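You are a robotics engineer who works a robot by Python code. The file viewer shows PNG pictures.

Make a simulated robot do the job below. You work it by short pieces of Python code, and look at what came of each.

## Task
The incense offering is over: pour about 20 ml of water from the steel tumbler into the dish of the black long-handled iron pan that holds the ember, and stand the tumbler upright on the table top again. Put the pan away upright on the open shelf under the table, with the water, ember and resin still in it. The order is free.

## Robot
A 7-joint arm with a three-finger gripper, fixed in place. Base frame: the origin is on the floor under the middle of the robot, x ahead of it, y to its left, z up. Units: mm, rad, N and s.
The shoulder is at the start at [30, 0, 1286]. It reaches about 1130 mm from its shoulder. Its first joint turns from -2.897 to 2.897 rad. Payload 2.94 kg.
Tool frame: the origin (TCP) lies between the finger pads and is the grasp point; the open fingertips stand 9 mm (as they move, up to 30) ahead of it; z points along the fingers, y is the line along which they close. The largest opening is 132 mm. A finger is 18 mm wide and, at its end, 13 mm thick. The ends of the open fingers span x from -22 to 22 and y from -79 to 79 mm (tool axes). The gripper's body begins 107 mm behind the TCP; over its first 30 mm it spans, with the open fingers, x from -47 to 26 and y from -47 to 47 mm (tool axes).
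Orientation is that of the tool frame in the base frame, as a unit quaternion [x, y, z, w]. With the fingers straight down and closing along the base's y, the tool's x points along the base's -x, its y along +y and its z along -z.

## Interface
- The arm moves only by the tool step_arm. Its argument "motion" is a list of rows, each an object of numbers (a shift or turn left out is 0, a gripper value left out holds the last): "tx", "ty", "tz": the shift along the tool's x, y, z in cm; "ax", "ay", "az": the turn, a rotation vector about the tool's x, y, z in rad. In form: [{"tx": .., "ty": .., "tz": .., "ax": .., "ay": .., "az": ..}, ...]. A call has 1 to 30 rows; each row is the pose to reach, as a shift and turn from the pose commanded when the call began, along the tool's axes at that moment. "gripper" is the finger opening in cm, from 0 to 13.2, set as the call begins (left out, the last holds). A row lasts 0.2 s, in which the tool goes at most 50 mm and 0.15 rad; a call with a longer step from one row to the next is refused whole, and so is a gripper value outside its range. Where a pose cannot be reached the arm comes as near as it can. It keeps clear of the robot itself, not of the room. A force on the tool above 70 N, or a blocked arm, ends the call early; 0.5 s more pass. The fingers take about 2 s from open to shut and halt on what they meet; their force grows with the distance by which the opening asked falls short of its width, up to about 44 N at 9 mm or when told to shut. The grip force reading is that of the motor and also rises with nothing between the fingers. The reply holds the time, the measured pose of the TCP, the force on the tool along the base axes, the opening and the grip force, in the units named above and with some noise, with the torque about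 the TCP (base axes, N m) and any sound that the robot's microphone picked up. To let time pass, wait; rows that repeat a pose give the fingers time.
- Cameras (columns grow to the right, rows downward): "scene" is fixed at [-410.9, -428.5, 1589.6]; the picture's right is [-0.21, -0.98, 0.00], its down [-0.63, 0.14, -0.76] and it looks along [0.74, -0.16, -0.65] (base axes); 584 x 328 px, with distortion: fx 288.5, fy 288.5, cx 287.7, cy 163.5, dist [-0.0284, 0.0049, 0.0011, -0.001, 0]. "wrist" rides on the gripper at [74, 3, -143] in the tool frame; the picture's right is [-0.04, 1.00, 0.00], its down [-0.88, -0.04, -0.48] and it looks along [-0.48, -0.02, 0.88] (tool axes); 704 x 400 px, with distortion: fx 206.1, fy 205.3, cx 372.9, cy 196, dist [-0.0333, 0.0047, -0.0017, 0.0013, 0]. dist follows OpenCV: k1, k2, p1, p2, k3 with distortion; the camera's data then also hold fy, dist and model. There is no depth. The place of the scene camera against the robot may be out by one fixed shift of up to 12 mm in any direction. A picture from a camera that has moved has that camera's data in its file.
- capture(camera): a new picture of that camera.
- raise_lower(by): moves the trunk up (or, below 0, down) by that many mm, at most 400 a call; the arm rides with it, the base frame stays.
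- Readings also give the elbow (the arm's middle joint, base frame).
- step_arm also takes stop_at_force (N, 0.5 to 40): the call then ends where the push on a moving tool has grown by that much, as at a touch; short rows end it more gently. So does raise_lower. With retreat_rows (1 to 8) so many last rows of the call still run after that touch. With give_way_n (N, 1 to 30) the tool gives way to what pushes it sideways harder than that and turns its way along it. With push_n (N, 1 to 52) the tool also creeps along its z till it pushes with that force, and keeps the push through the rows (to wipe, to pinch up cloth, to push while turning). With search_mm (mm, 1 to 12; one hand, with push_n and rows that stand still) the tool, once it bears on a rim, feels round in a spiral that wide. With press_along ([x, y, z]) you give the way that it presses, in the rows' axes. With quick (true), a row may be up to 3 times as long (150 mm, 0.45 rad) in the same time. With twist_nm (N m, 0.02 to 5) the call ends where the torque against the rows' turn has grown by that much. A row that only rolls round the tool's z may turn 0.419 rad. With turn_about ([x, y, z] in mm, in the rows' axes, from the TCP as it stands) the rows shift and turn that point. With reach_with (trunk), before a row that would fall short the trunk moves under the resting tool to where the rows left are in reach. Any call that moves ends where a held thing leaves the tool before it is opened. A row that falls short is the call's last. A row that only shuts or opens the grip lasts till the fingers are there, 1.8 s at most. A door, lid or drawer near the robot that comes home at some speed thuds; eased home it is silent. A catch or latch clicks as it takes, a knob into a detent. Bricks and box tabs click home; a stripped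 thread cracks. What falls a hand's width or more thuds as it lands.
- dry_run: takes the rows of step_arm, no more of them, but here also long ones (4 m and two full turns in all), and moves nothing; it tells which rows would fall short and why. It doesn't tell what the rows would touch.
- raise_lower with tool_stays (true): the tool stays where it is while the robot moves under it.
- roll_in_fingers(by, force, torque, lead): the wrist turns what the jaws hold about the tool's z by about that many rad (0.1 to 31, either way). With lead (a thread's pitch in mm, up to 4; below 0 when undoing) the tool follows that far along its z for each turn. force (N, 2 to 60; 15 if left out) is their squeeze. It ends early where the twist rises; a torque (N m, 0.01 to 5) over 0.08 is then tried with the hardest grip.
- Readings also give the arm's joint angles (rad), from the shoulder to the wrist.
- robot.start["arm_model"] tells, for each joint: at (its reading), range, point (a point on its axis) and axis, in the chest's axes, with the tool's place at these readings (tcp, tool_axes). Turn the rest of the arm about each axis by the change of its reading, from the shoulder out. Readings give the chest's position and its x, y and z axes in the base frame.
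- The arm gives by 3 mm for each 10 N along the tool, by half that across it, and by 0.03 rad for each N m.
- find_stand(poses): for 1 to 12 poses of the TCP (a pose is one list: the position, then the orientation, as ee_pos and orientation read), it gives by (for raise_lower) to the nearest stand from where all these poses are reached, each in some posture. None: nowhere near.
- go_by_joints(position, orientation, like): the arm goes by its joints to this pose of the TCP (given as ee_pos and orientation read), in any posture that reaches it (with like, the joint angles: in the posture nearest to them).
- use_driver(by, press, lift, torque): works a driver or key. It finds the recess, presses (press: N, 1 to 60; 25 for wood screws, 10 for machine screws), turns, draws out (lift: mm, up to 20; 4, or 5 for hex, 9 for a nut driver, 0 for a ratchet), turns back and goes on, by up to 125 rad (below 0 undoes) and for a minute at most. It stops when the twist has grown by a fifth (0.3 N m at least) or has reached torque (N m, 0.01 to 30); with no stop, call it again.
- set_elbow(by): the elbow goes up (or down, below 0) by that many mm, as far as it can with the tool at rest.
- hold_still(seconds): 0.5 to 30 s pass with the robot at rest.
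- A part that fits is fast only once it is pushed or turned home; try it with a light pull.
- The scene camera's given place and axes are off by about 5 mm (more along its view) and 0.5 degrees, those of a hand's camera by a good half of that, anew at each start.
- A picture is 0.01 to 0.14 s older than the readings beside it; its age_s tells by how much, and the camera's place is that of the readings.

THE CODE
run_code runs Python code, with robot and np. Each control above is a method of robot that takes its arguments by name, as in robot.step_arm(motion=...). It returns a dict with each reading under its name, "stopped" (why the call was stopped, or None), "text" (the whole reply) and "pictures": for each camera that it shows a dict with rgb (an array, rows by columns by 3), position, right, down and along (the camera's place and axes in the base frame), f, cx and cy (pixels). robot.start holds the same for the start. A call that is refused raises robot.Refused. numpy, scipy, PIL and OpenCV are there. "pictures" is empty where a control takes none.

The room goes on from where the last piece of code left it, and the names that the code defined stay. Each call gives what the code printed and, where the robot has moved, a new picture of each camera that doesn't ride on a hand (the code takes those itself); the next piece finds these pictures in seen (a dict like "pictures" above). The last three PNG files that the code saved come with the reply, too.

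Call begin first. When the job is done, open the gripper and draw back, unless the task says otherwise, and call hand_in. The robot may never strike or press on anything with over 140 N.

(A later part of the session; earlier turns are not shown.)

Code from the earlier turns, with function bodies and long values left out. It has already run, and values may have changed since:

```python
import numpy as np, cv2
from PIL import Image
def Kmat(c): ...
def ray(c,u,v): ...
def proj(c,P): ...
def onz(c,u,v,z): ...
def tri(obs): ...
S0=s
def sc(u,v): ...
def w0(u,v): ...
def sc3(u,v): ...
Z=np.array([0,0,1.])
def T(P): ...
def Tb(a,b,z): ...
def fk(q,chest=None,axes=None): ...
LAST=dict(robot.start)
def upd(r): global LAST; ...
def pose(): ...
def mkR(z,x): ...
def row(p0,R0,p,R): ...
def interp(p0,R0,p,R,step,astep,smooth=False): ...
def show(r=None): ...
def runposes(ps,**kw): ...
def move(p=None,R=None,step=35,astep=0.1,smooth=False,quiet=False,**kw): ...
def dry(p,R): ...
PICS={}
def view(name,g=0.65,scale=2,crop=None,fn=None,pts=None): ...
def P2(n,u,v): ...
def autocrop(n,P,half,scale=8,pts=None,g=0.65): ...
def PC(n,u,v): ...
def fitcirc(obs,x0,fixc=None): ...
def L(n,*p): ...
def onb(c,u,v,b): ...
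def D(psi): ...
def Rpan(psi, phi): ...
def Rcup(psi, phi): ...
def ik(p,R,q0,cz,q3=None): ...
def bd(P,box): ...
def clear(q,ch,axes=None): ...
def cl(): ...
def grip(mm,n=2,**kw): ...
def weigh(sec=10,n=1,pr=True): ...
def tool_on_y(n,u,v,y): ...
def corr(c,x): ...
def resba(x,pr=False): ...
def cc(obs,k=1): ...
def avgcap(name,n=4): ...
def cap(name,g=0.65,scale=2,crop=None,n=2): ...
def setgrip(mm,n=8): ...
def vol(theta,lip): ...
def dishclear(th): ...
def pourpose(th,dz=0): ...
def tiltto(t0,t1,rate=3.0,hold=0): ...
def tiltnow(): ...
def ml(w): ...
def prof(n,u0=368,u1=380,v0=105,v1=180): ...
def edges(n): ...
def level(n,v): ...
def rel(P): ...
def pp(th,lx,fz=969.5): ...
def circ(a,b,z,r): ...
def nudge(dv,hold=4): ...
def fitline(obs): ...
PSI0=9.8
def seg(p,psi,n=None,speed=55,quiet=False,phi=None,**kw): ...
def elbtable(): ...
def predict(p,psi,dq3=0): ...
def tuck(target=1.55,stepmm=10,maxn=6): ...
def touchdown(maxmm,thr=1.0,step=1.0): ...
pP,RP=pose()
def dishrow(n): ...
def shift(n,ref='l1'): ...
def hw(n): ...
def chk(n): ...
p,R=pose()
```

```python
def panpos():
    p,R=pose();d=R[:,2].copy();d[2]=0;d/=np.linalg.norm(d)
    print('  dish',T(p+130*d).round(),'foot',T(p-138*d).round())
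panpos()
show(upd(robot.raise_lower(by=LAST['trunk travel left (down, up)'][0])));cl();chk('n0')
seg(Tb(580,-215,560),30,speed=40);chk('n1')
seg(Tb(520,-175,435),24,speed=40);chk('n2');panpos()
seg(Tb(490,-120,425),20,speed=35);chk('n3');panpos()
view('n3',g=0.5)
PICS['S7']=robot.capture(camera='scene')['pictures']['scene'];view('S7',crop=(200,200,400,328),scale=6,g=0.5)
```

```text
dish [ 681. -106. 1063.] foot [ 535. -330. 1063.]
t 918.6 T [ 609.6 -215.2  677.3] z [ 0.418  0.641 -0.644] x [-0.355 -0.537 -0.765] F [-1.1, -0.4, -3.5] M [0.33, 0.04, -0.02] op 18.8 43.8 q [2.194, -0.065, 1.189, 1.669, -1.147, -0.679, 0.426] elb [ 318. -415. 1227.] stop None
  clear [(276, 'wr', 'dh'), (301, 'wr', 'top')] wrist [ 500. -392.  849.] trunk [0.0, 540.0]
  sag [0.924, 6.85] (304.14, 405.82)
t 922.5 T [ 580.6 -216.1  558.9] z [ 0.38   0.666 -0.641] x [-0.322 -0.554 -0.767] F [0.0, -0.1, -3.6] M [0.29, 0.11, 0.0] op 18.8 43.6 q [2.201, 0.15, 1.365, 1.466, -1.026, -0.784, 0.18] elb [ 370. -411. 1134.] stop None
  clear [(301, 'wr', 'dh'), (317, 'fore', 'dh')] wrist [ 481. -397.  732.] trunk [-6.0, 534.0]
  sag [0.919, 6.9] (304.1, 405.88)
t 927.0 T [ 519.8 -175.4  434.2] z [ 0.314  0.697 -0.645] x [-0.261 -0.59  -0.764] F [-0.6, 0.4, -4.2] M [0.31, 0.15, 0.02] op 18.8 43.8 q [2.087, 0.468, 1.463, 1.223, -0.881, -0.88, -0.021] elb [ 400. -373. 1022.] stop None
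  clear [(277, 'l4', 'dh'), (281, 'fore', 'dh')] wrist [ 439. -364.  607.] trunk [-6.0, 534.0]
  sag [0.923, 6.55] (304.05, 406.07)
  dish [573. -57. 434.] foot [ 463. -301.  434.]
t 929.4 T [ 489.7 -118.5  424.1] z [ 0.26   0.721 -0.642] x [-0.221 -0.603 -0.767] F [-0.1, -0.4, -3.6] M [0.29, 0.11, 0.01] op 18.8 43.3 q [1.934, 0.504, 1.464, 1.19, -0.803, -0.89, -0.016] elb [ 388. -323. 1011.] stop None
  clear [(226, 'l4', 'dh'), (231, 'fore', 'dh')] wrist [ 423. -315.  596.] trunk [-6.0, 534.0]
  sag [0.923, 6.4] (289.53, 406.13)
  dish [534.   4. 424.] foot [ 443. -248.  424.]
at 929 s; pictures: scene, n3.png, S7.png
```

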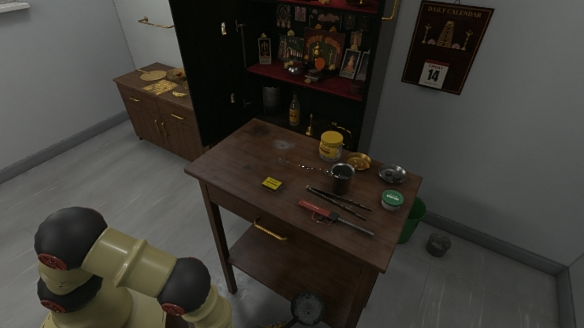

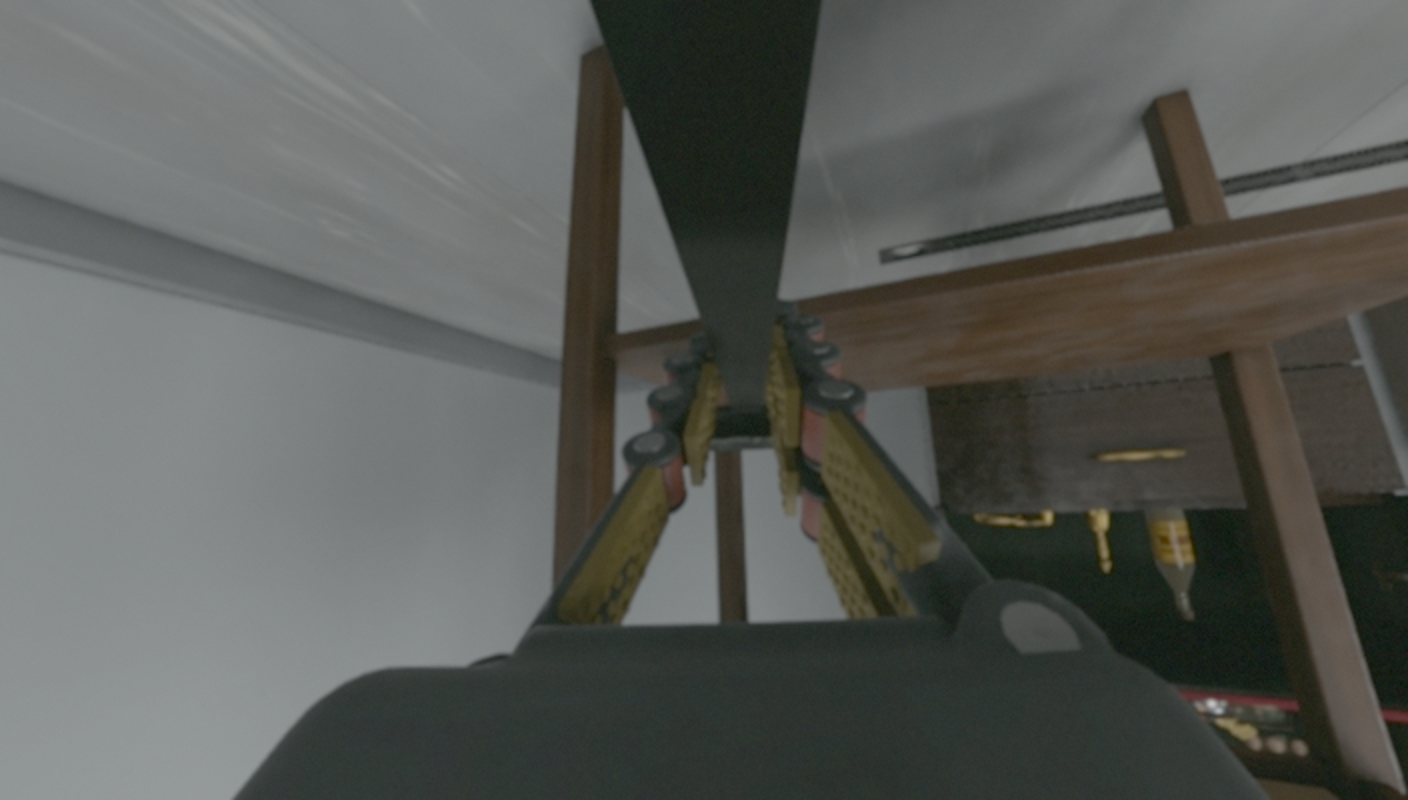

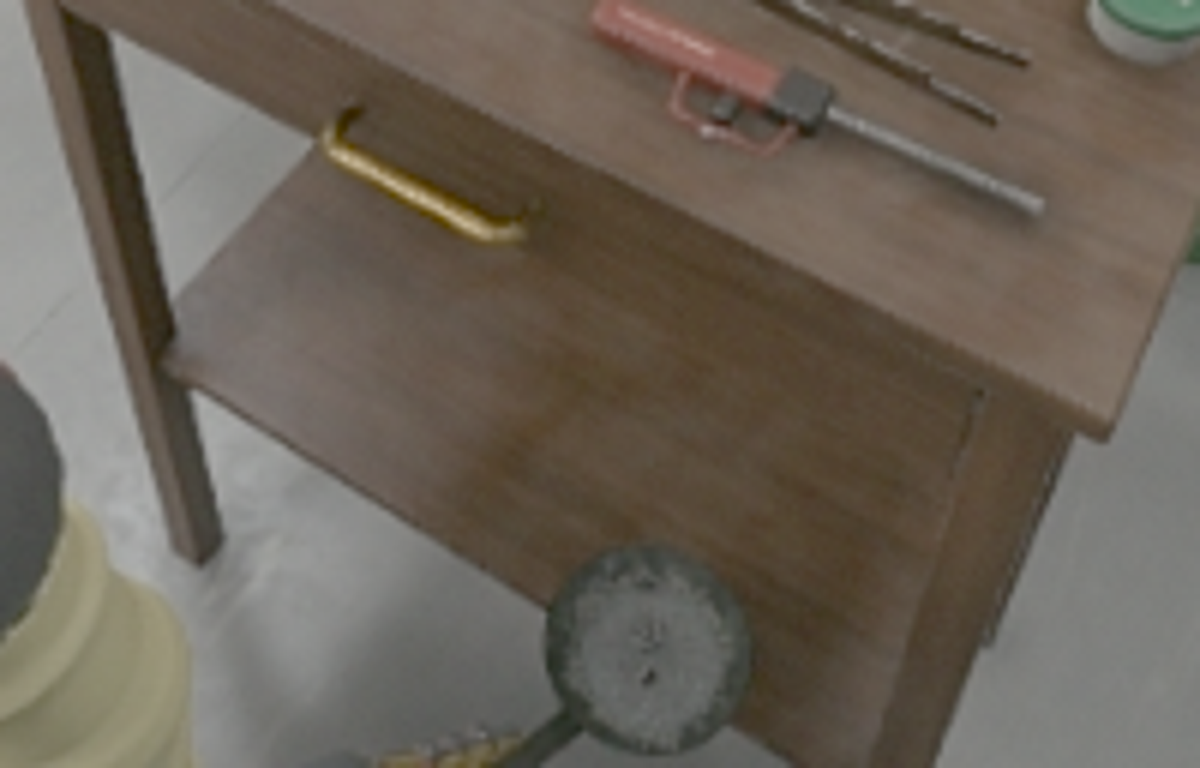

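```python
print([T(onz(*P2('n3',u,v),348)).round()[:2].tolist() for u,v in ((612,350),(900,301),(1200,250),(1400,214))],[T(onz(*P2('n3',u,v),348)).round()[:2].tolist() for u,v in ((900,388),(1210,356))])
seg(Tb(505,-40,418),20,speed=35)
seg(Tb(515,30,414),20,speed=35)
tuck(stepmm=6,maxn=5);cl();chk('o0')
for p,psi in ((Tb(523,75,412),21),(Tb(530,115,410),22)):
    c=predict(p,psi,-0.25);print('predicted',c)
    if c<15: break
    seg(p,psi,speed=25);tuck(stepmm=8);cl()
chk('o1');panpos()
PICS['S8']=robot.capture(camera='scene')['pictures']['scene'];view('S8',crop=(200,200,400,328),scale=6,g=0.5)
```

```text
[[662.0, 16.0], [430.0, 20.0], [272.0, 22.0], [196.0, 20.0]] [[437.0, 342.0], [92.0, 357.0]]
t 932.1 T [505.5 -39.5 420.8] z [ 0.266  0.72  -0.641] x [-0.213 -0.605 -0.767] F [0.1, -0.7, -3.4] M [0.34, 0.17, -0.04] op 18.8 43.1 q [1.756, 0.576, 1.4, 1.096, -0.665, -0.822, 0.045] elb [ 373. -275. 1003.] stop None
  clear [(160, 'l4', 'dh'), (162, 'fore', 'dh')] wrist [ 436. -237.  593.] trunk [-6.0, 534.0]
t 935.4 T [515.7  30.3 412.4] z [ 0.261  0.719 -0.645] x [-0.22  -0.606 -0.764] F [-0.3, 0.3, -3.7] M [0.33, 0.15, 0.01] op 18.8 43.6 q [1.637, 0.667, 1.316, 1.002, -0.593, -0.738, 0.113] elb [ 365. -234.  987.] stop None
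  clear [(107, 'fore', 'dh'), (107, 'l4', 'dh')] wrist [ 447. -167.  587.] trunk [-6.0, 534.0]
   tuck q3 1.32->1.36 q4 0.98 dt 0.8 dp [ 0.  -0.2 -0.1] dR 0.16
   tuck q3 1.36->1.41 q4 0.93 dt 0.8 dp [ 1.   1.2 -1.6] dR 0.07
   tuck q3 1.41->1.47 q4 0.87 dt 0.8 dp [-0.4  0.  -0.3] dR 0.20
   tuck q3 1.47->1.51 q4 0.82 dt 0.6 dp [-0.1 -0.3  0.4] dR 0.28
   tuck q3 1.51->1.57 q4 0.76 dt 0.6 dp [0.  0.2 0. ] dR 0.00
  clear [(122, 'fore', 'dh'), (125, 'l4', 'dh')] wrist [ 447. -167.  585.] trunk [2.0, 543.0]
  sag [0.921, 6.25] (303.16, 406.22)
predicted 74
t 942.1 T [523.8  73.9 413.5] z [ 0.277  0.717 -0.639] x [-0.232 -0.596 -0.769] F [-0.3, -0.8, -3.8] M [0.26, 0.15, -0.03] op 18.8 43.6 q [1.571, 0.679, 1.412, 0.775, -0.569, -0.639, 0.192] elb [ 339. -226.  972.] stop None
  clear [(82, 'fore', 'dh'), (85, 'l4', 'dh')] wrist [ 452. -121.  586.] trunk [2.0, 543.0]
   tuck q3 1.41->1.46 q4 0.76 dt 0.8 dp [1.  0.  3.1] dR 0.10
   tuck q3 1.46->1.49 q4 0.73 dt 0.7 dp [ 0.1  0.2 -0.1] dR 0.00
   tuck q3 1.49->1.52 q4 0.70 dt 0.7 dp [-0.7 -0.7 -2.7] dR 0.00
   tuck q3 1.52->1.58 q4 0.62 dt 0.6 dp [ 1.4 -0.5  2.7] dR 0.00
  clear [(92, 'fore', 'dh'), (98, 'l4', 'dh')] wrist [ 452. -120.  587.] trunk [2.0, 542.0]
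predicted 50
t 947.2 T [530.5 113.  408.7] z [ 0.279  0.715 -0.641] x [-0.241 -0.594 -0.768] F [0.6, 0.0, -3.5] M [0.33, 0.18, 0.0] op 18.8 43.5 q [1.522, 0.73, 1.426, 0.621, -0.569, -0.55, 0.26] elb [ 327. -218.  954.] stop None
  clear [(61, 'fore', 'dh'), (65, 'l4', 'dh')] wrist [458. -82. 580.] trunk [2.0, 542.0]
   tuck q3 1.43->1.47 q4 0.60 dt 0.7 dp [ 0.9 -0.1  0.8] dR 0.71
   tuck q3 1.47->1.50 q4 0.57 dt 0.9 dp [ 0.1 -0.2 -0.1] dR 0.00
   tuck q3 1.50->1.54 q4 0.53 dt 0.6 dp [-0.5  0.2 -1.5] dR 0.15
   tuck q3 1.54->1.59 q4 0.46 dt 0.5 dp [-1.5 -1.   0.2] dR 0.15
  clear [(71, 'fore', 'dh'), (77, 'l4', 'dh')] wrist [455. -79. 583.] trunk [2.0, 542.0]
  sag [0.926, 6.05] (302.16, 406.63)
  dish [581. 234. 408.] foot [480. -15. 408.]
at 950 s; pictures: scene, S8.png
```

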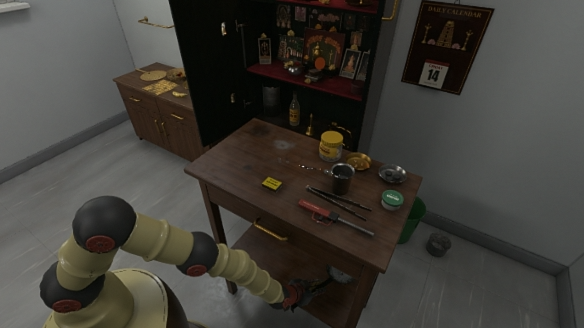

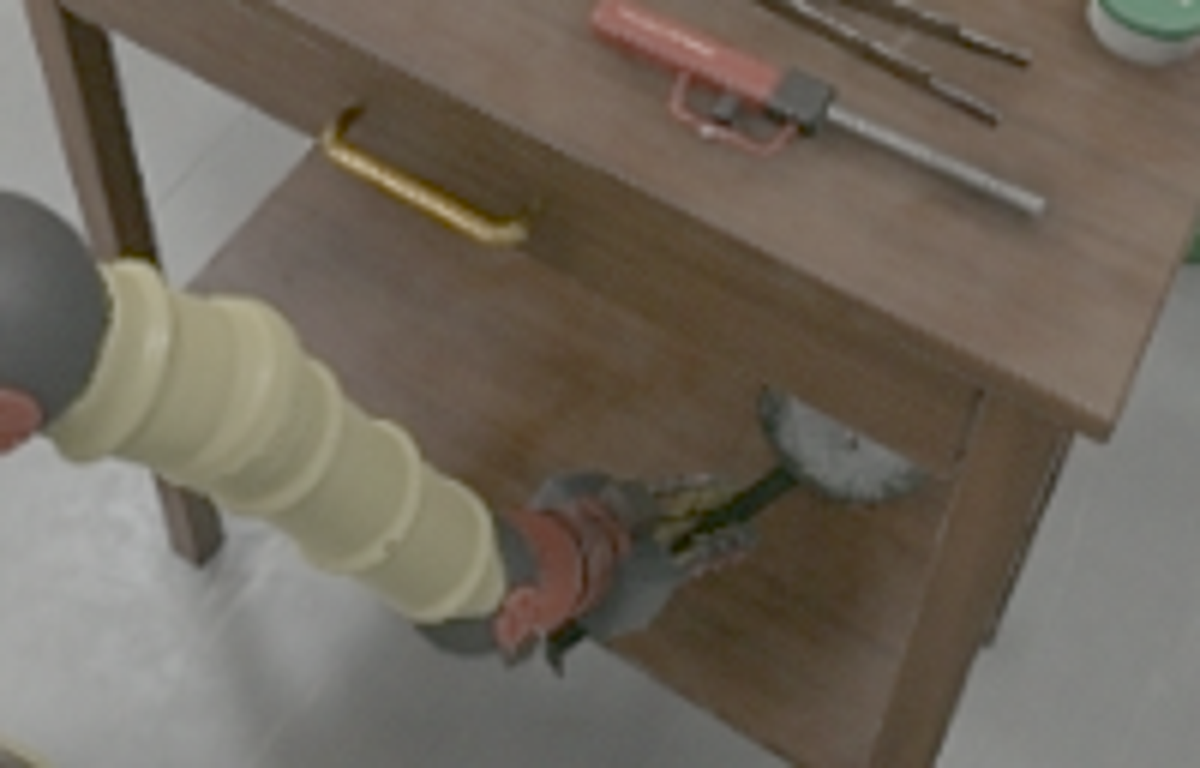

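```python
for p,psi in ((Tb(535,145,407),25),(Tb(539,175,402),27)):
    c=predict(p,psi,-0.25);print('predicted',c)
    if c<15: break
    seg(p,psi,speed=22);tuck(target=1.5,stepmm=8);cl()
chk('o2');panpos();show()
view('o2',g=0.5)
PICS['S9']=robot.capture(camera='scene')['pictures']['scene'];view('S9',crop=(250,230,380,328),scale=9,g=0.45)
```

```text
predicted 31
t 952.2 T [532.3 145.3 405.6] z [ 0.321  0.701 -0.637] x [-0.27  -0.577 -0.771] F [-0.1, -0.1, -2.8] M [0.29, 0.09, 0.0] op 18.8 43.5 q [1.461, 0.766, 1.463, 0.473, -0.454, -0.466, 0.25] elb [ 310. -207.  938.] stop None
  clear [(44, 'fore', 'dh'), (48, 'l4', 'dh')] wrist [448. -46. 578.] trunk [2.0, 542.0]
   tuck q3 1.46->1.50 q4 0.45 dt 0.7 dp [-0.2 -1.2  3.2] dR 0.00
  clear [(45, 'fore', 'dh'), (51, 'l4', 'dh')] wrist [449. -45. 581.] trunk [-9.0, 531.0]
predicted 10
  sag [0.928, 6.0] (302.21, 406.89)
  dish [587. 264. 409.] foot [476.  21. 409.]
t 952.9 T [533.3 146.  408.8] z [ 0.321  0.701 -0.637] x [-0.27  -0.577 -0.771] F [-0.3, -0.9, -3.6] M [0.34, 0.09, 0.04] op 18.8 42.7 q [1.463, 0.731, 1.503, 0.449, -0.471, -0.45, 0.269] elb [ 307. -215.  935.] stop None
at 953 s; pictures: scene, o2.png, S9.png
```

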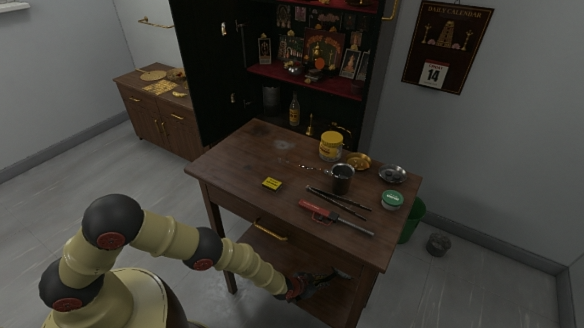

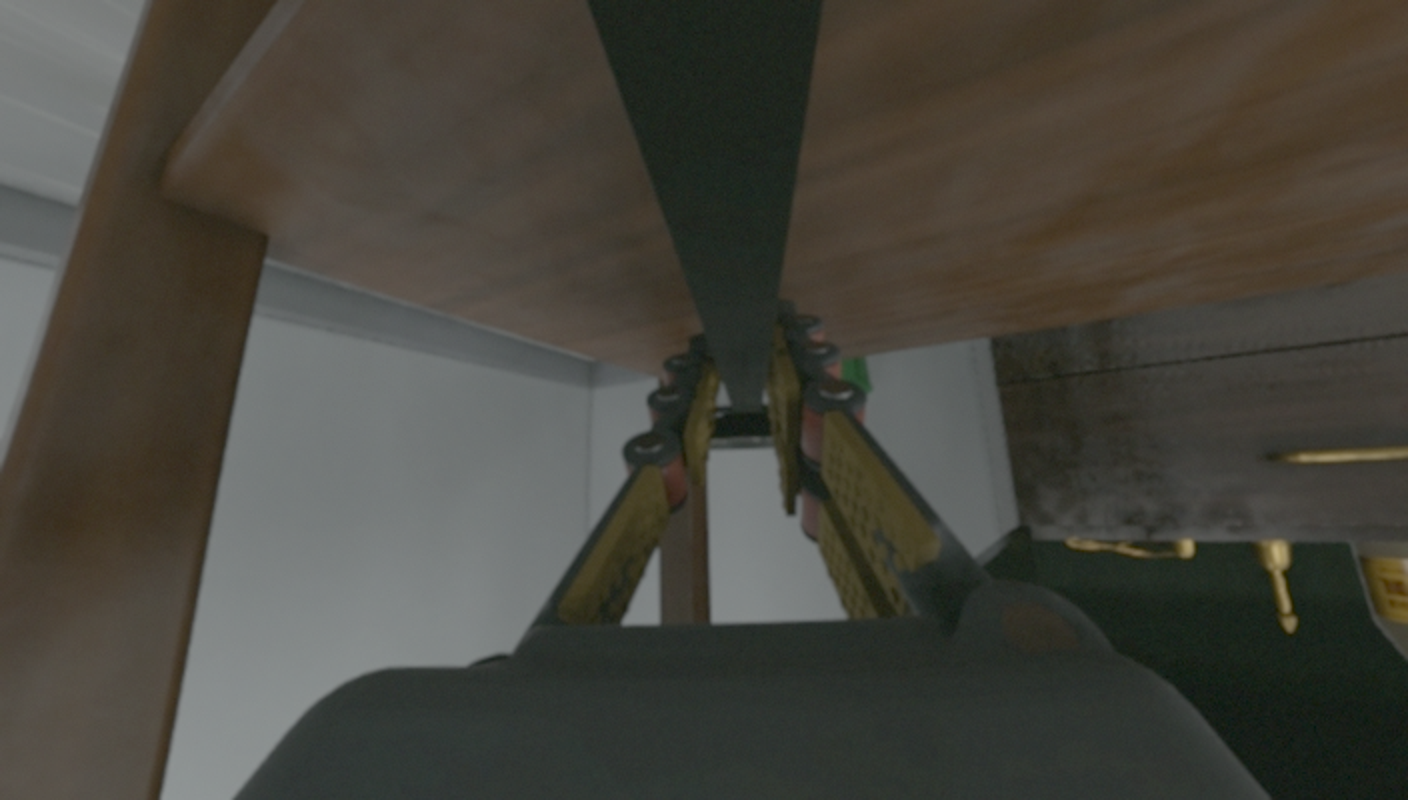

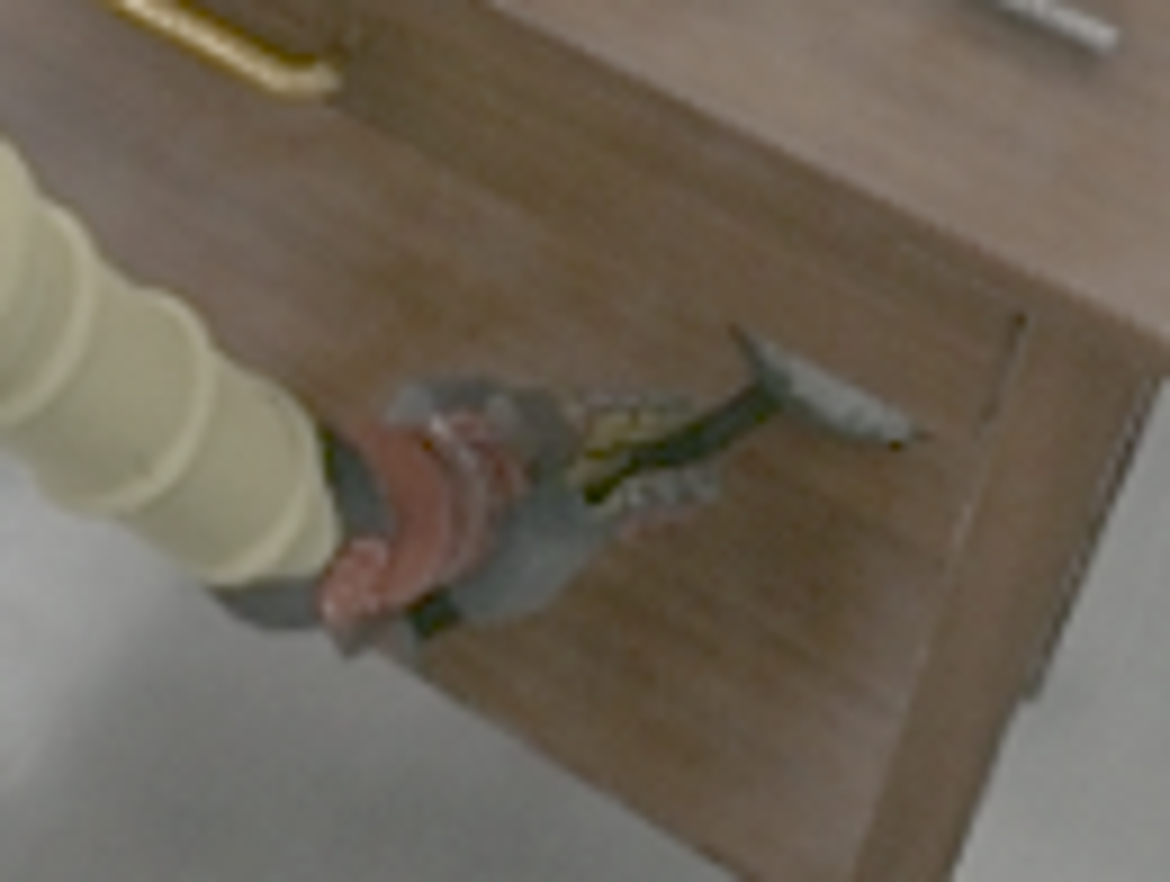

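```python
print([T(onz(*P2('o2',u,v),348)).round()[:2].tolist() for u,v in ((172,180),(240,85),(303,2),(267,237),(400,300),(600,361),(870,355),(1100,320),(1400,272))])
for p,psi in ((Tb(540,160,401),25),(Tb(545,176,398),25)):
    tuck(target=1.56,stepmm=8,maxn=3)
    c=predict(p,psi,-0.17);print('predicted',c)
    if c<15: break
    seg(p,psi,speed=20)
tuck(target=1.5,stepmm=8);cl()
chk('o3');panpos();show()
PICS['S9']=robot.capture(camera='scene')['pictures']['scene'];view('S9',crop=(250,230,380,328),scale=9,g=0.45)
```

```text
[[669.0, 28.0], [606.0, 28.0], [570.0, 29.0], [688.0, 54.0], [711.0, 108.0], [712.0, 248.0], [519.0, 359.0], [361.0, 362.0], [223.0, 360.0]]
   tuck q3 1.50->1.53 q4 0.42 dt 0.9 dp [-0.3  1.  -0.2] dR 0.16
   tuck q3 1.53->1.56 q4 0.37 dt 0.7 dp [-0.3  1.2 -2.6] dR 0.16
predicted 32
t 956.2 T [540.7 161.6 400.4] z [ 0.322  0.694 -0.644] x [-0.269 -0.585 -0.765] F [0.8, 0.0, -2.8] M [0.32, 0.12, 0.0] op 18.8 43.2 q [1.452, 0.817, 1.433, 0.414, -0.468, -0.428, 0.271] elb [ 309. -206.  924.] stop None
  clear [(36, 'fore', 'dh'), (38, 'l4', 'dh')] wrist [456. -28. 575.] trunk [2.0, 542.0]
   tuck q3 1.43->1.47 q4 0.39 dt 0.7 dp [1.  0.9 2. ] dR 0.28
   tuck q3 1.47->1.50 q4 0.36 dt 0.9 dp [ 0.  -0.3  0.2] dR 0.23
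   tuck q3 1.50->1.53 q4 0.31 dt 0.7 dp [-1.5 -0.3 -1.3] dR 0.28
predicted 24
t 960.3 T [543.2 176.7 398.4] z [ 0.32   0.696 -0.643] x [-0.276 -0.581 -0.766] F [0.0, -0.6, -4.4] M [0.34, 0.1, -0.01] op 18.8 44.3 q [1.442, 0.843, 1.44, 0.333, -0.508, -0.382, 0.33] elb [ 303. -200.  910.] stop None
  clear [(33, 'fore', 'dh'), (33, 'l4', 'dh')] wrist [461. -13. 573.] trunk [2.0, 542.0]
   tuck q3 1.44->1.48 q4 0.31 dt 0.9 dp [-1.2 -1.   2.6] dR 0.00
   tuck q3 1.48->1.50 q4 0.26 dt 0.8 dp [ 1.1 -0.1 -2.4] dR 0.10
  clear [(40, 'fore', 'dh'), (40, 'l4', 'dh')] wrist [461. -13. 571.] trunk [2.0, 542.0]
  sag [0.927, 6.0] (301.99, 406.99)
  dish [599. 295. 399.] foot [486.  52. 399.]
t 962.0 T [544.  177.3 398.6] z [ 0.321  0.695 -0.643] x [-0.277 -0.581 -0.766] F [-0.4, 0.0, -3.9] M [0.33, 0.13, 0.0] op 18.8 43.3 q [1.442, 0.824, 1.503, 0.257, -0.55, -0.354, 0.375] elb [ 298. -212.  905.] stop None
at 962 s; pictures: scene, S9.png
```

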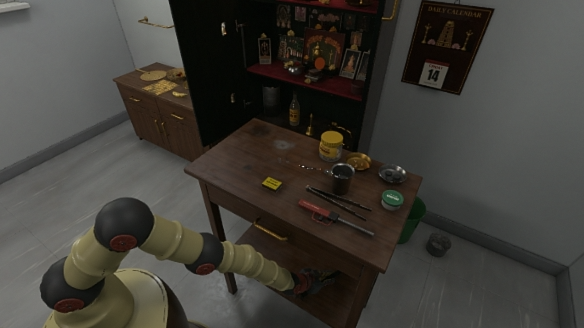

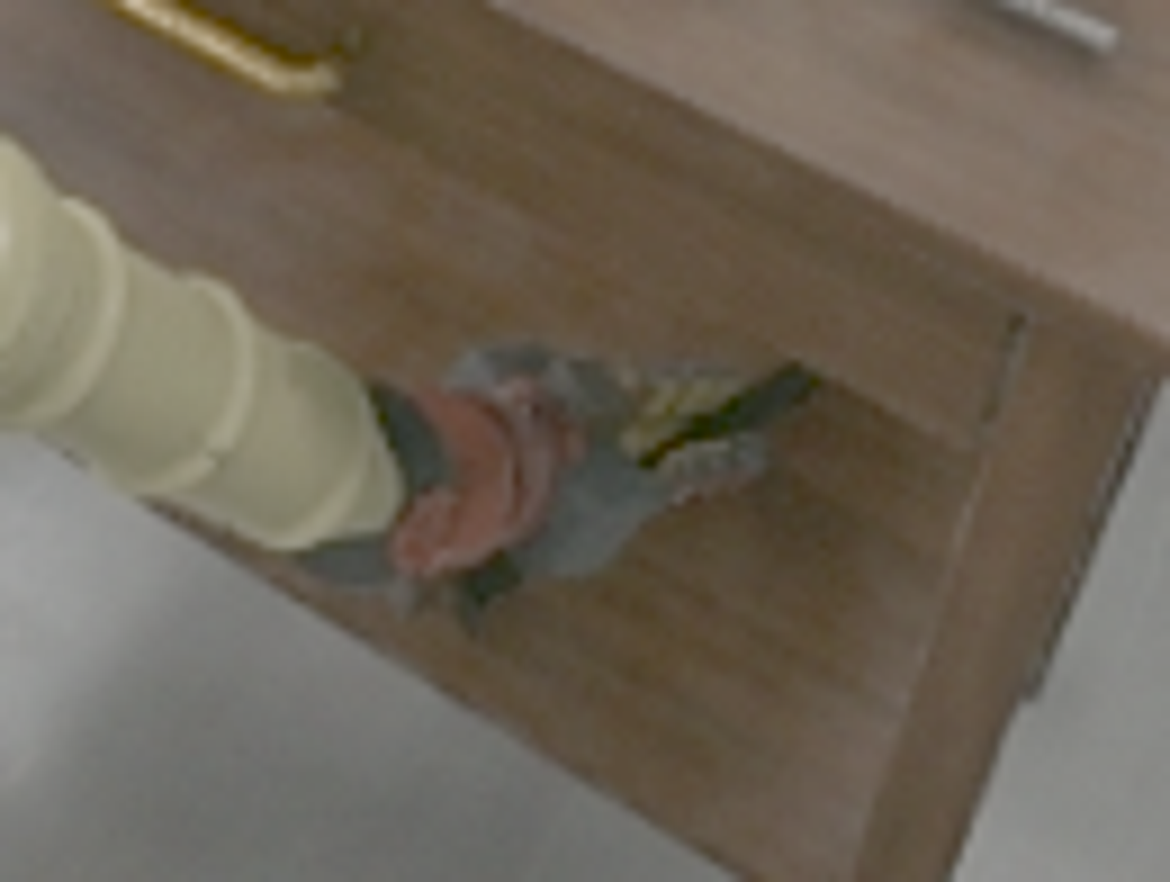

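```python
for i in range(16):
    r=nudge(-1.0*Z,4);f=r['mean force'];print(T(r['ee_pos']).round(1),f,r['torque'],r['joint angles'][2])
    if f[2]>-0.2: break
cl()
```

```text
[543.5 175.9 396.6] [0.04, 0.23, -3.42] [0.33, 0.07, -0.02] 1.499
[544.1 176.  396. ] [0.24, 0.19, -3.43] [0.35, 0.11, -0.01] 1.464
[543.3 176.1 395.9] [-0.1, 0.09, -3.69] [0.36, 0.17, 0.0] 1.461
[545.  176.6 394.1] [-0.14, -0.2, -3.54] [0.31, 0.17, 0.0] 1.459
[545.2 176.  392.9] [0.04, 0.05, -3.6] [0.32, 0.11, 0.0] 1.459
[543.8 174.9 391.6] [-0.16, 0.01, -3.48] [0.31, 0.09, 0.02] 1.459
[544.2 176.1 391.2] [-0.02, -0.06, -3.74] [0.33, 0.1, 0.01] 1.454
[544.4 175.4 390.2] [-0.08, 0.14, -3.75] [0.34, 0.11, -0.01] 1.452
[544.1 174.  388.9] [0.1, -0.17, -2.37] [0.12, 0.12, 0.03] 1.456
[545.  175.9 389.7] [-0.26, 0.64, -1.84] [-0.01, 0.06, 0.05] 1.456
[544.5 174.6 387.9] [-0.03, -0.13, -0.08] [-0.26, 0.08, 0.1] 1.459
  clear [(38, 'l4', 'dh'), (42, 'fore', 'dh')] wrist [459. -15. 559.] trunk [-3.0, 537.0]
at 975 s; pictures: scene
```

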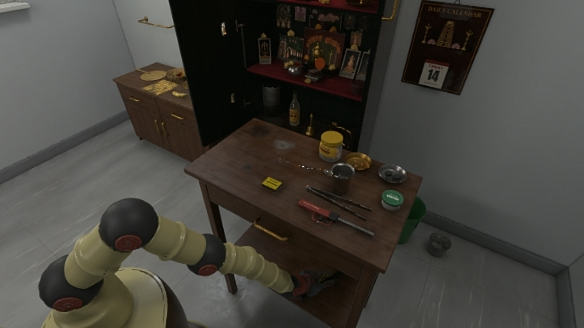

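```python
setgrip(15,4);setgrip(22,4);setgrip(45,6)
print(weigh(3,1));cl()
cap('p0',g=0.5,n=4)
```

```text
t 975.8 T [544.7 175.4 386.5] z [ 0.319  0.701 -0.638] x [-0.27  -0.578 -0.77 ] F [0.5, 0.8, -0.2] M [-0.09, 0.02, 0.12] op 18.8 15.1 q [1.445, 0.883, 1.449, 0.279, -0.524, -0.384, 0.339] elb [ 308. -208.  895.] stop None
  mean [0.42, -0.22, -0.28]
t 976.8 T [545.2 175.9 387.2] z [ 0.319  0.7   -0.639] x [-0.269 -0.58  -0.769] F [0.0, 0.1, 0.5] M [0.0, -0.01, -0.05] op 22.3 0.2 q [1.445, 0.883, 1.447, 0.279, -0.524, -0.38, 0.34] elb [ 303. -208.  899.] stop None
  mean [0.18, 0.25, -0.3]
t 978.8 T [545.1 175.9 387.1] z [ 0.318  0.698 -0.642] x [-0.272 -0.581 -0.767] F [-0.2, 0.3, -0.8] M [-0.03, -0.03, -0.02] op 45.1 0.1 q [1.445, 0.883, 1.445, 0.279, -0.524, -0.379, 0.34] elb [ 303. -208.  899.] stop None
  mean [-0.07, -0.09, 0.11]
[[-0.03, -0.08, 0.15]] mean [-0.03, -0.08, 0.15]
[-0.03 -0.08  0.15]
  clear [(37, 'l4', 'dh'), (40, 'fore', 'dh')] wrist [461. -14. 562.] trunk [-3.0, 537.0]
at 982 s; pictures: scene, p0.png
```

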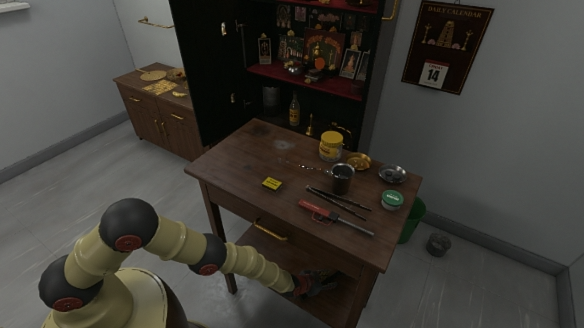

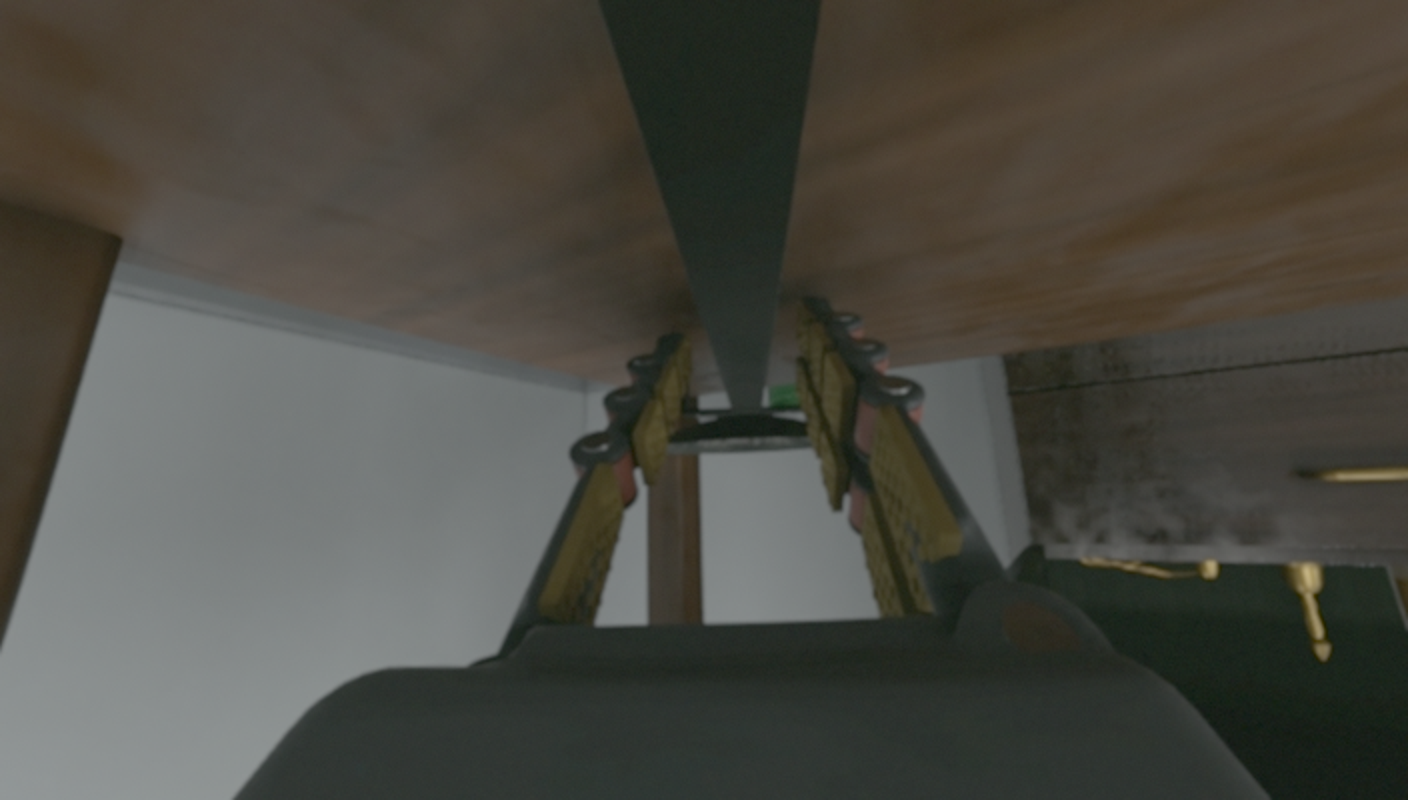

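```python
p,R=pose()
seg(p-25*D(25)+15*Z,25,speed=25)
seg(p-80*D(25)+55*Z,25,speed=35)
seg(p-160*D(25)+90*Z,25,speed=45)
setgrip(132,8)
seg(Tb(500,40,520),22,speed=45,phi=45)
cap('q0',g=0.5,n=6)
autocrop('q0',Tb(599,295,400),45,scale=12,g=0.5)
```

```text
t 983.8 T [531.9 152.5 402.8] z [ 0.326  0.693 -0.644] x [-0.276 -0.581 -0.765] F [-0.5, -0.3, 0.2] M [0.03, 0.04, -0.01] op 45.1 0.0 q [1.45, 0.829, 1.471, 0.374, -0.447, -0.433, 0.258] elb [ 305. -209.  929.] stop None
  clear [(42, 'fore', 'dh'), (45, 'l4', 'dh')] wrist [448. -36. 576.] trunk [-3.0, 537.0]
t 986.1 T [512.4 104.2 441.7] z [ 0.319  0.695 -0.644] x [-0.271 -0.585 -0.765] F [-0.1, 0.5, -0.6] M [0.0, -0.04, -0.01] op 45.1 0.2 q [1.484, 0.567, 1.637, 0.529, -0.466, -0.492, 0.236] elb [ 293. -238.  979.] stop None
  clear [(63, 'fore', 'dh'), (83, 'l4', 'dh')] wrist [430. -85. 615.] trunk [-20.0, 520.0]
t 988.4 T [478.6  29.9 477.4] z [ 0.325  0.692 -0.644] x [-0.275 -0.582 -0.765] F [0.3, 0.2, -0.6] M [0.01, 0.02, -0.02] op 45.1 0.0 q [1.534, 0.305, 1.682, 0.899, -0.417, -0.637, 0.133] elb [ 290. -263. 1040.] stop None
  clear [(105, 'fore', 'dh'), (134, 'fore', 'apron')] wrist [ 394. -159.  651.] trunk [-20.0, 520.0]
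t 991.6 T [478.3  30.8 475.7] z [ 0.327  0.692 -0.643] x [-0.27  -0.584 -0.765] F [1.0, -0.4, -0.4] M [-0.01, 0.01, -0.01] op 131.4 0.1 q [1.532, 0.309, 1.679, 0.901, -0.41, -0.637, 0.122] elb [ 289. -261. 1042.] stop None
  mean [-0.02, -0.15, 0.03]
t 993.8 T [500.3  39.7 521.2] z [ 0.266  0.656 -0.706] x [-0.269 -0.653 -0.708] F [0.1, -0.4, -0.5] M [-0.03, 0.01, -0.01] op 131.4 0.1 q [1.566, 0.23, 1.541, 1.03, -0.641, -0.49, 0.288] elb [ 301. -263. 1088.] stop None
  clear [(80, 'fore', 'dh'), (94, 'wr', 'apron')] wrist [ 432. -140.  713.] trunk [-20.0, 520.0]
q0 (331, 131, 421, 221)
at 994 s; pictures: scene, q0.png
```

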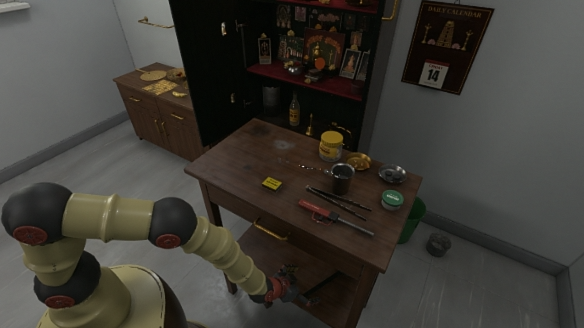

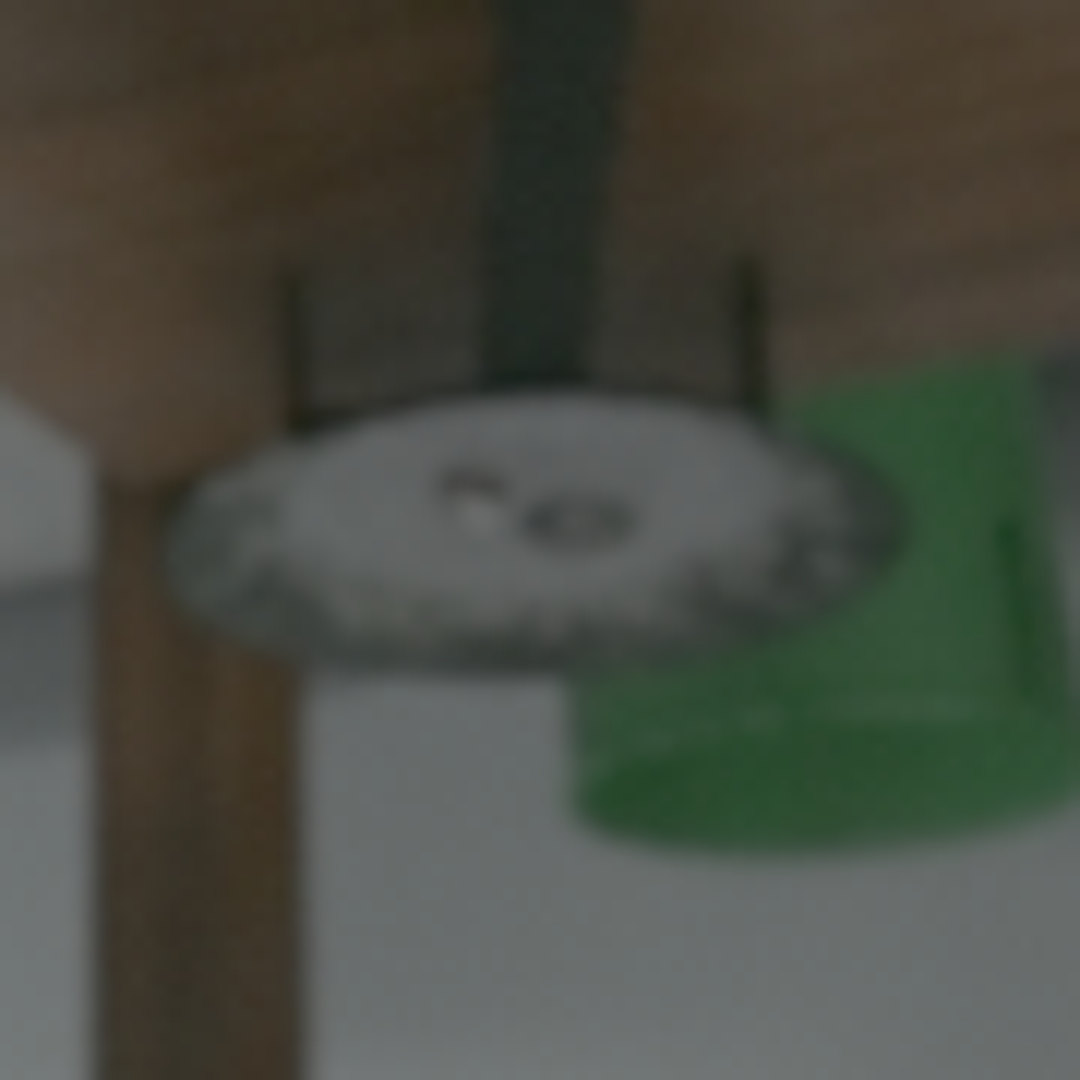

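```python
seg(Tb(520,-120,520),15,speed=60,phi=40)
cap('q1',g=0.5,n=4)
seg(Tb(560,-220,560),20,speed=60,phi=40)
upd(robot.hold_still(seconds=2));show()
PICS['SF']=robot.capture(camera='scene')['pictures']['scene'];view('SF',crop=(170,90,460,328),scale=5,g=0.6)
a=PICS['SF']['rgb'].astype(float);b=S0['rgb'].astype(float);b*=a[20:200,330:].mean()/b[20:200,330:].mean()
d=np.clip(cv2.GaussianBlur(np.abs(a-b),(3,3),0)*5,0,255).astype(np.uint8)
Image.fromarray(d).resize((584*2,328*2),Image.BICUBIC).save('diff.png')
```

```text
t 998.0 T [ 519.4 -119.8  520.2] z [ 0.165  0.626 -0.762] x [-0.193 -0.737 -0.647] F [0.5, -0.6, -0.2] M [0.0, 0.05, 0.01] op 131.4 0.0 q [1.93, 0.194, 1.442, 1.292, -1.14, -0.592, 0.298] elb [ 355. -341. 1119.] stop None
  clear [(215, 'wr', 'dh'), (216, 'fore', 'dh')] wrist [ 477. -291.  723.] trunk [-20.0, 520.0]
t 1000.7 T [ 560.6 -219.7  560.4] z [ 0.221  0.601 -0.768] x [-0.264 -0.721 -0.64 ] F [-0.5, 0.1, 0.2] M [-0.01, 0.01, 0.02] op 131.4 0.1 q [2.178, 0.133, 1.333, 1.447, -1.328, -0.611, 0.344] elb [ 365. -405. 1158.] stop None
  clear [(286, 'wr', 'dh'), (306, 'fore', 'dh')] wrist [ 504. -385.  767.] trunk [-20.0, 520.0]
t 1002.7 T [ 560.7 -219.9  560.8] z [ 0.221  0.601 -0.768] x [-0.264 -0.721 -0.64 ] F [-0.1, -0.5, -1.1] M [-0.01, -0.02, -0.01] op 131.4 0.1 q [2.178, 0.133, 1.333, 1.449, -1.33, -0.611, 0.344] elb [ 368. -403. 1160.] stop None
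at 1003 s; pictures: scene, q1.png, SF.png, diff.png
```

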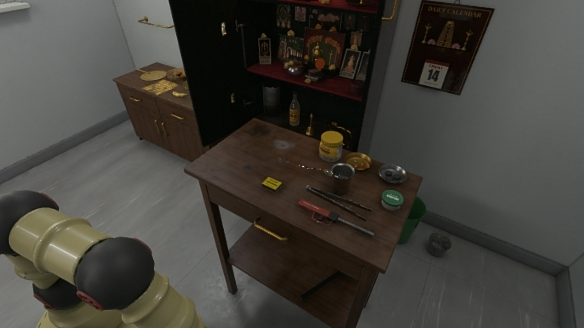

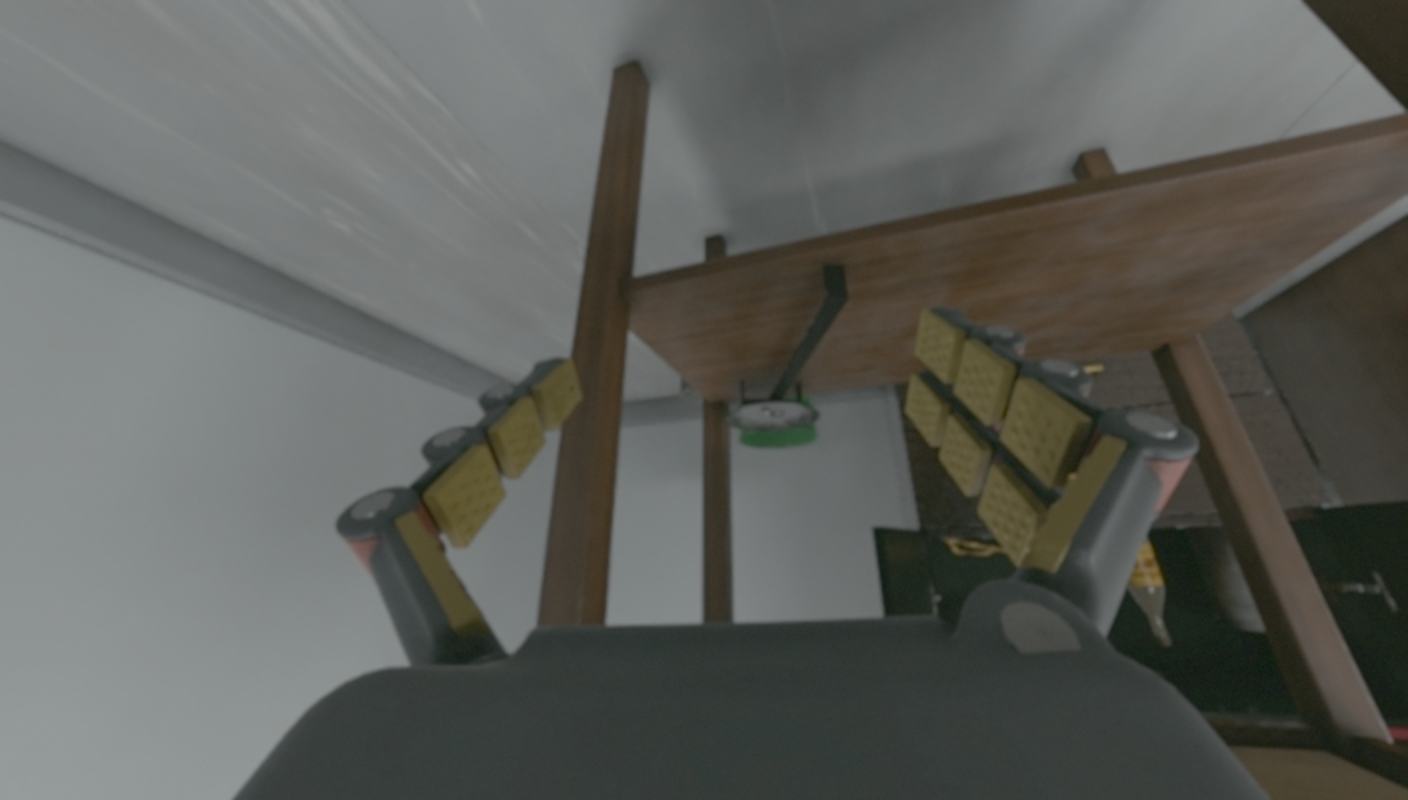

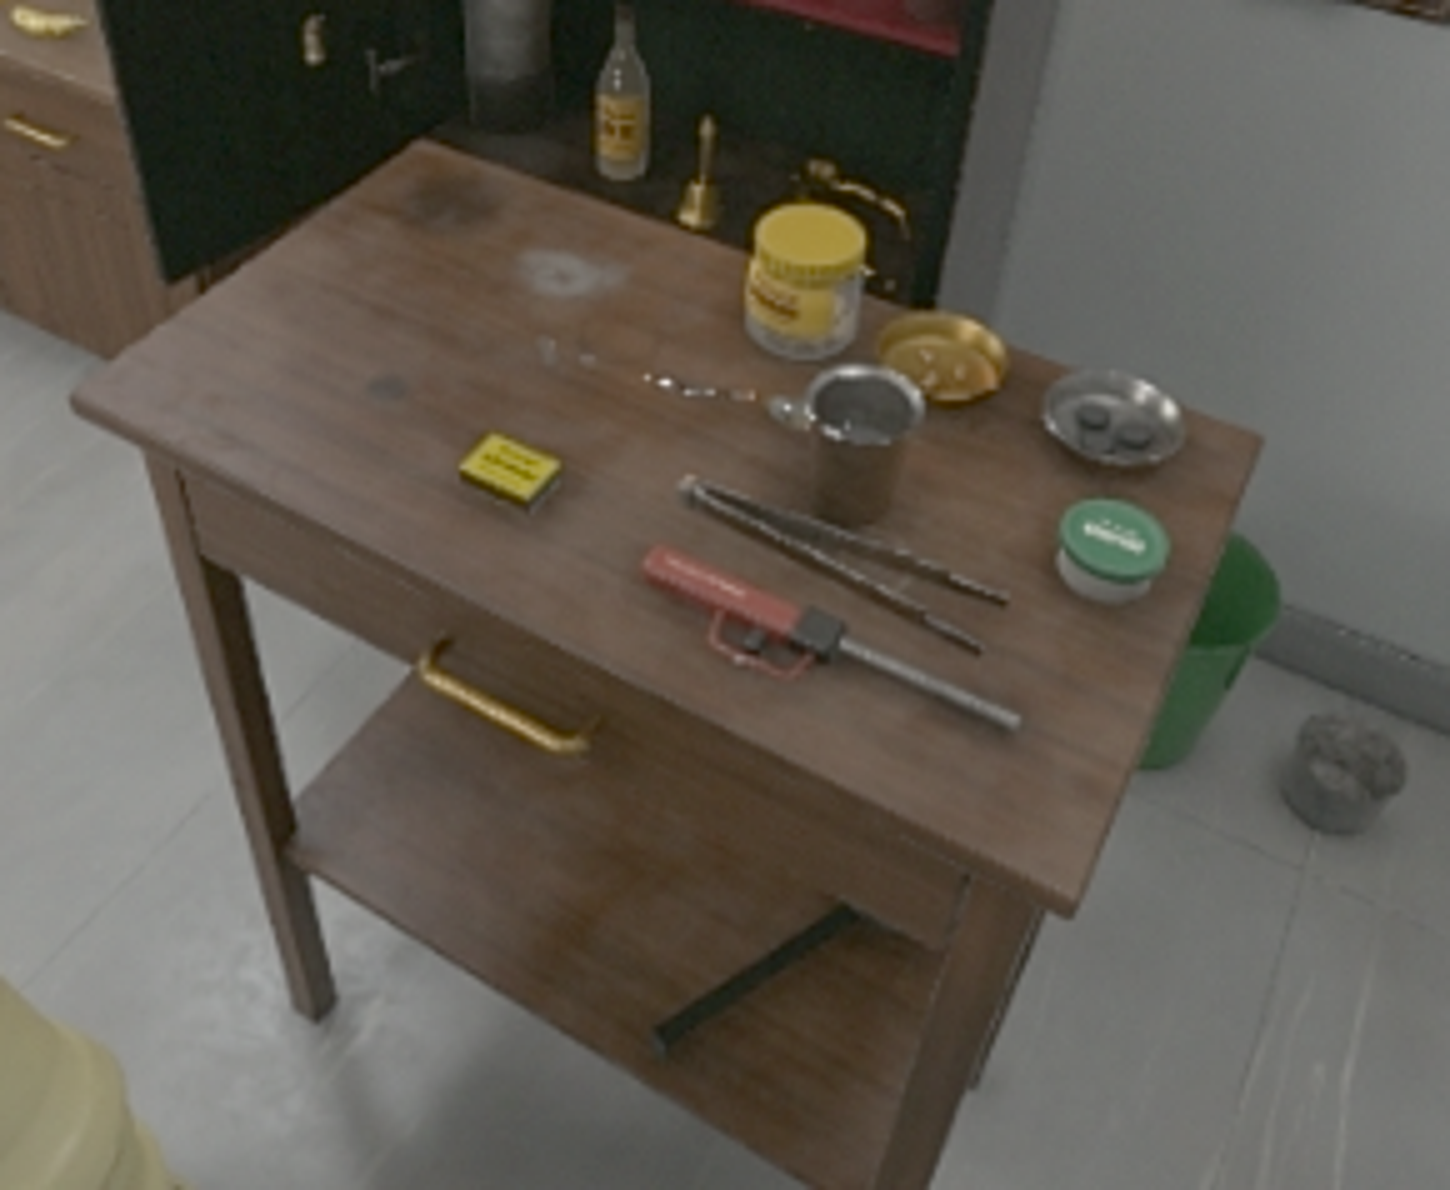

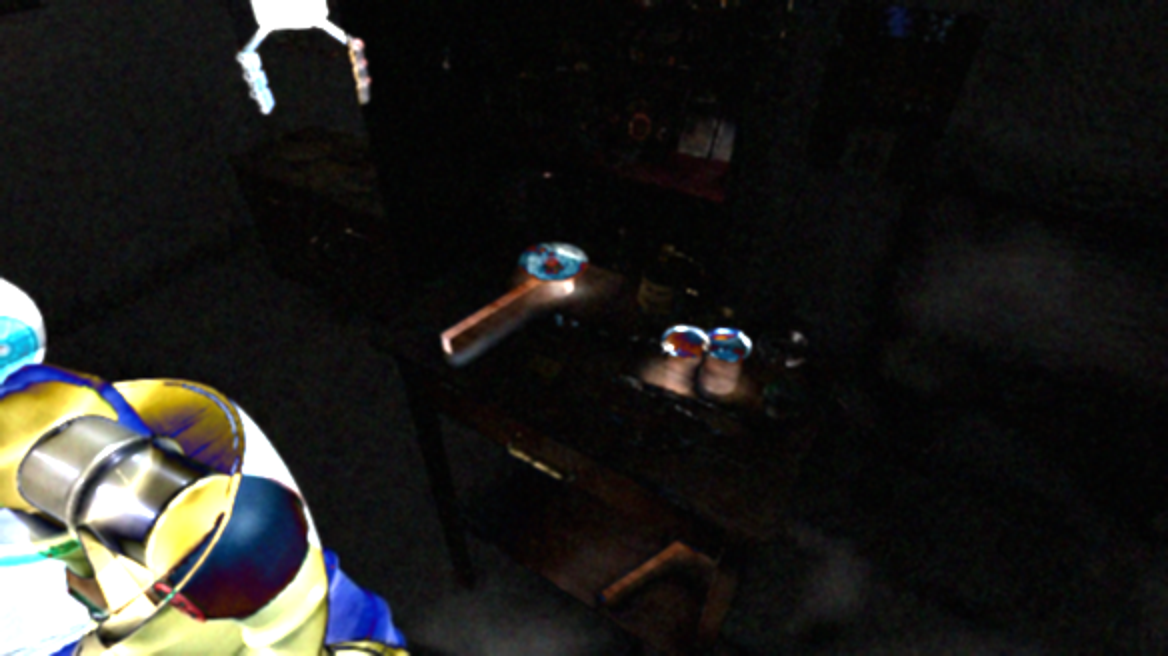

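Request:
hand_in()

```text
Handed in.
```

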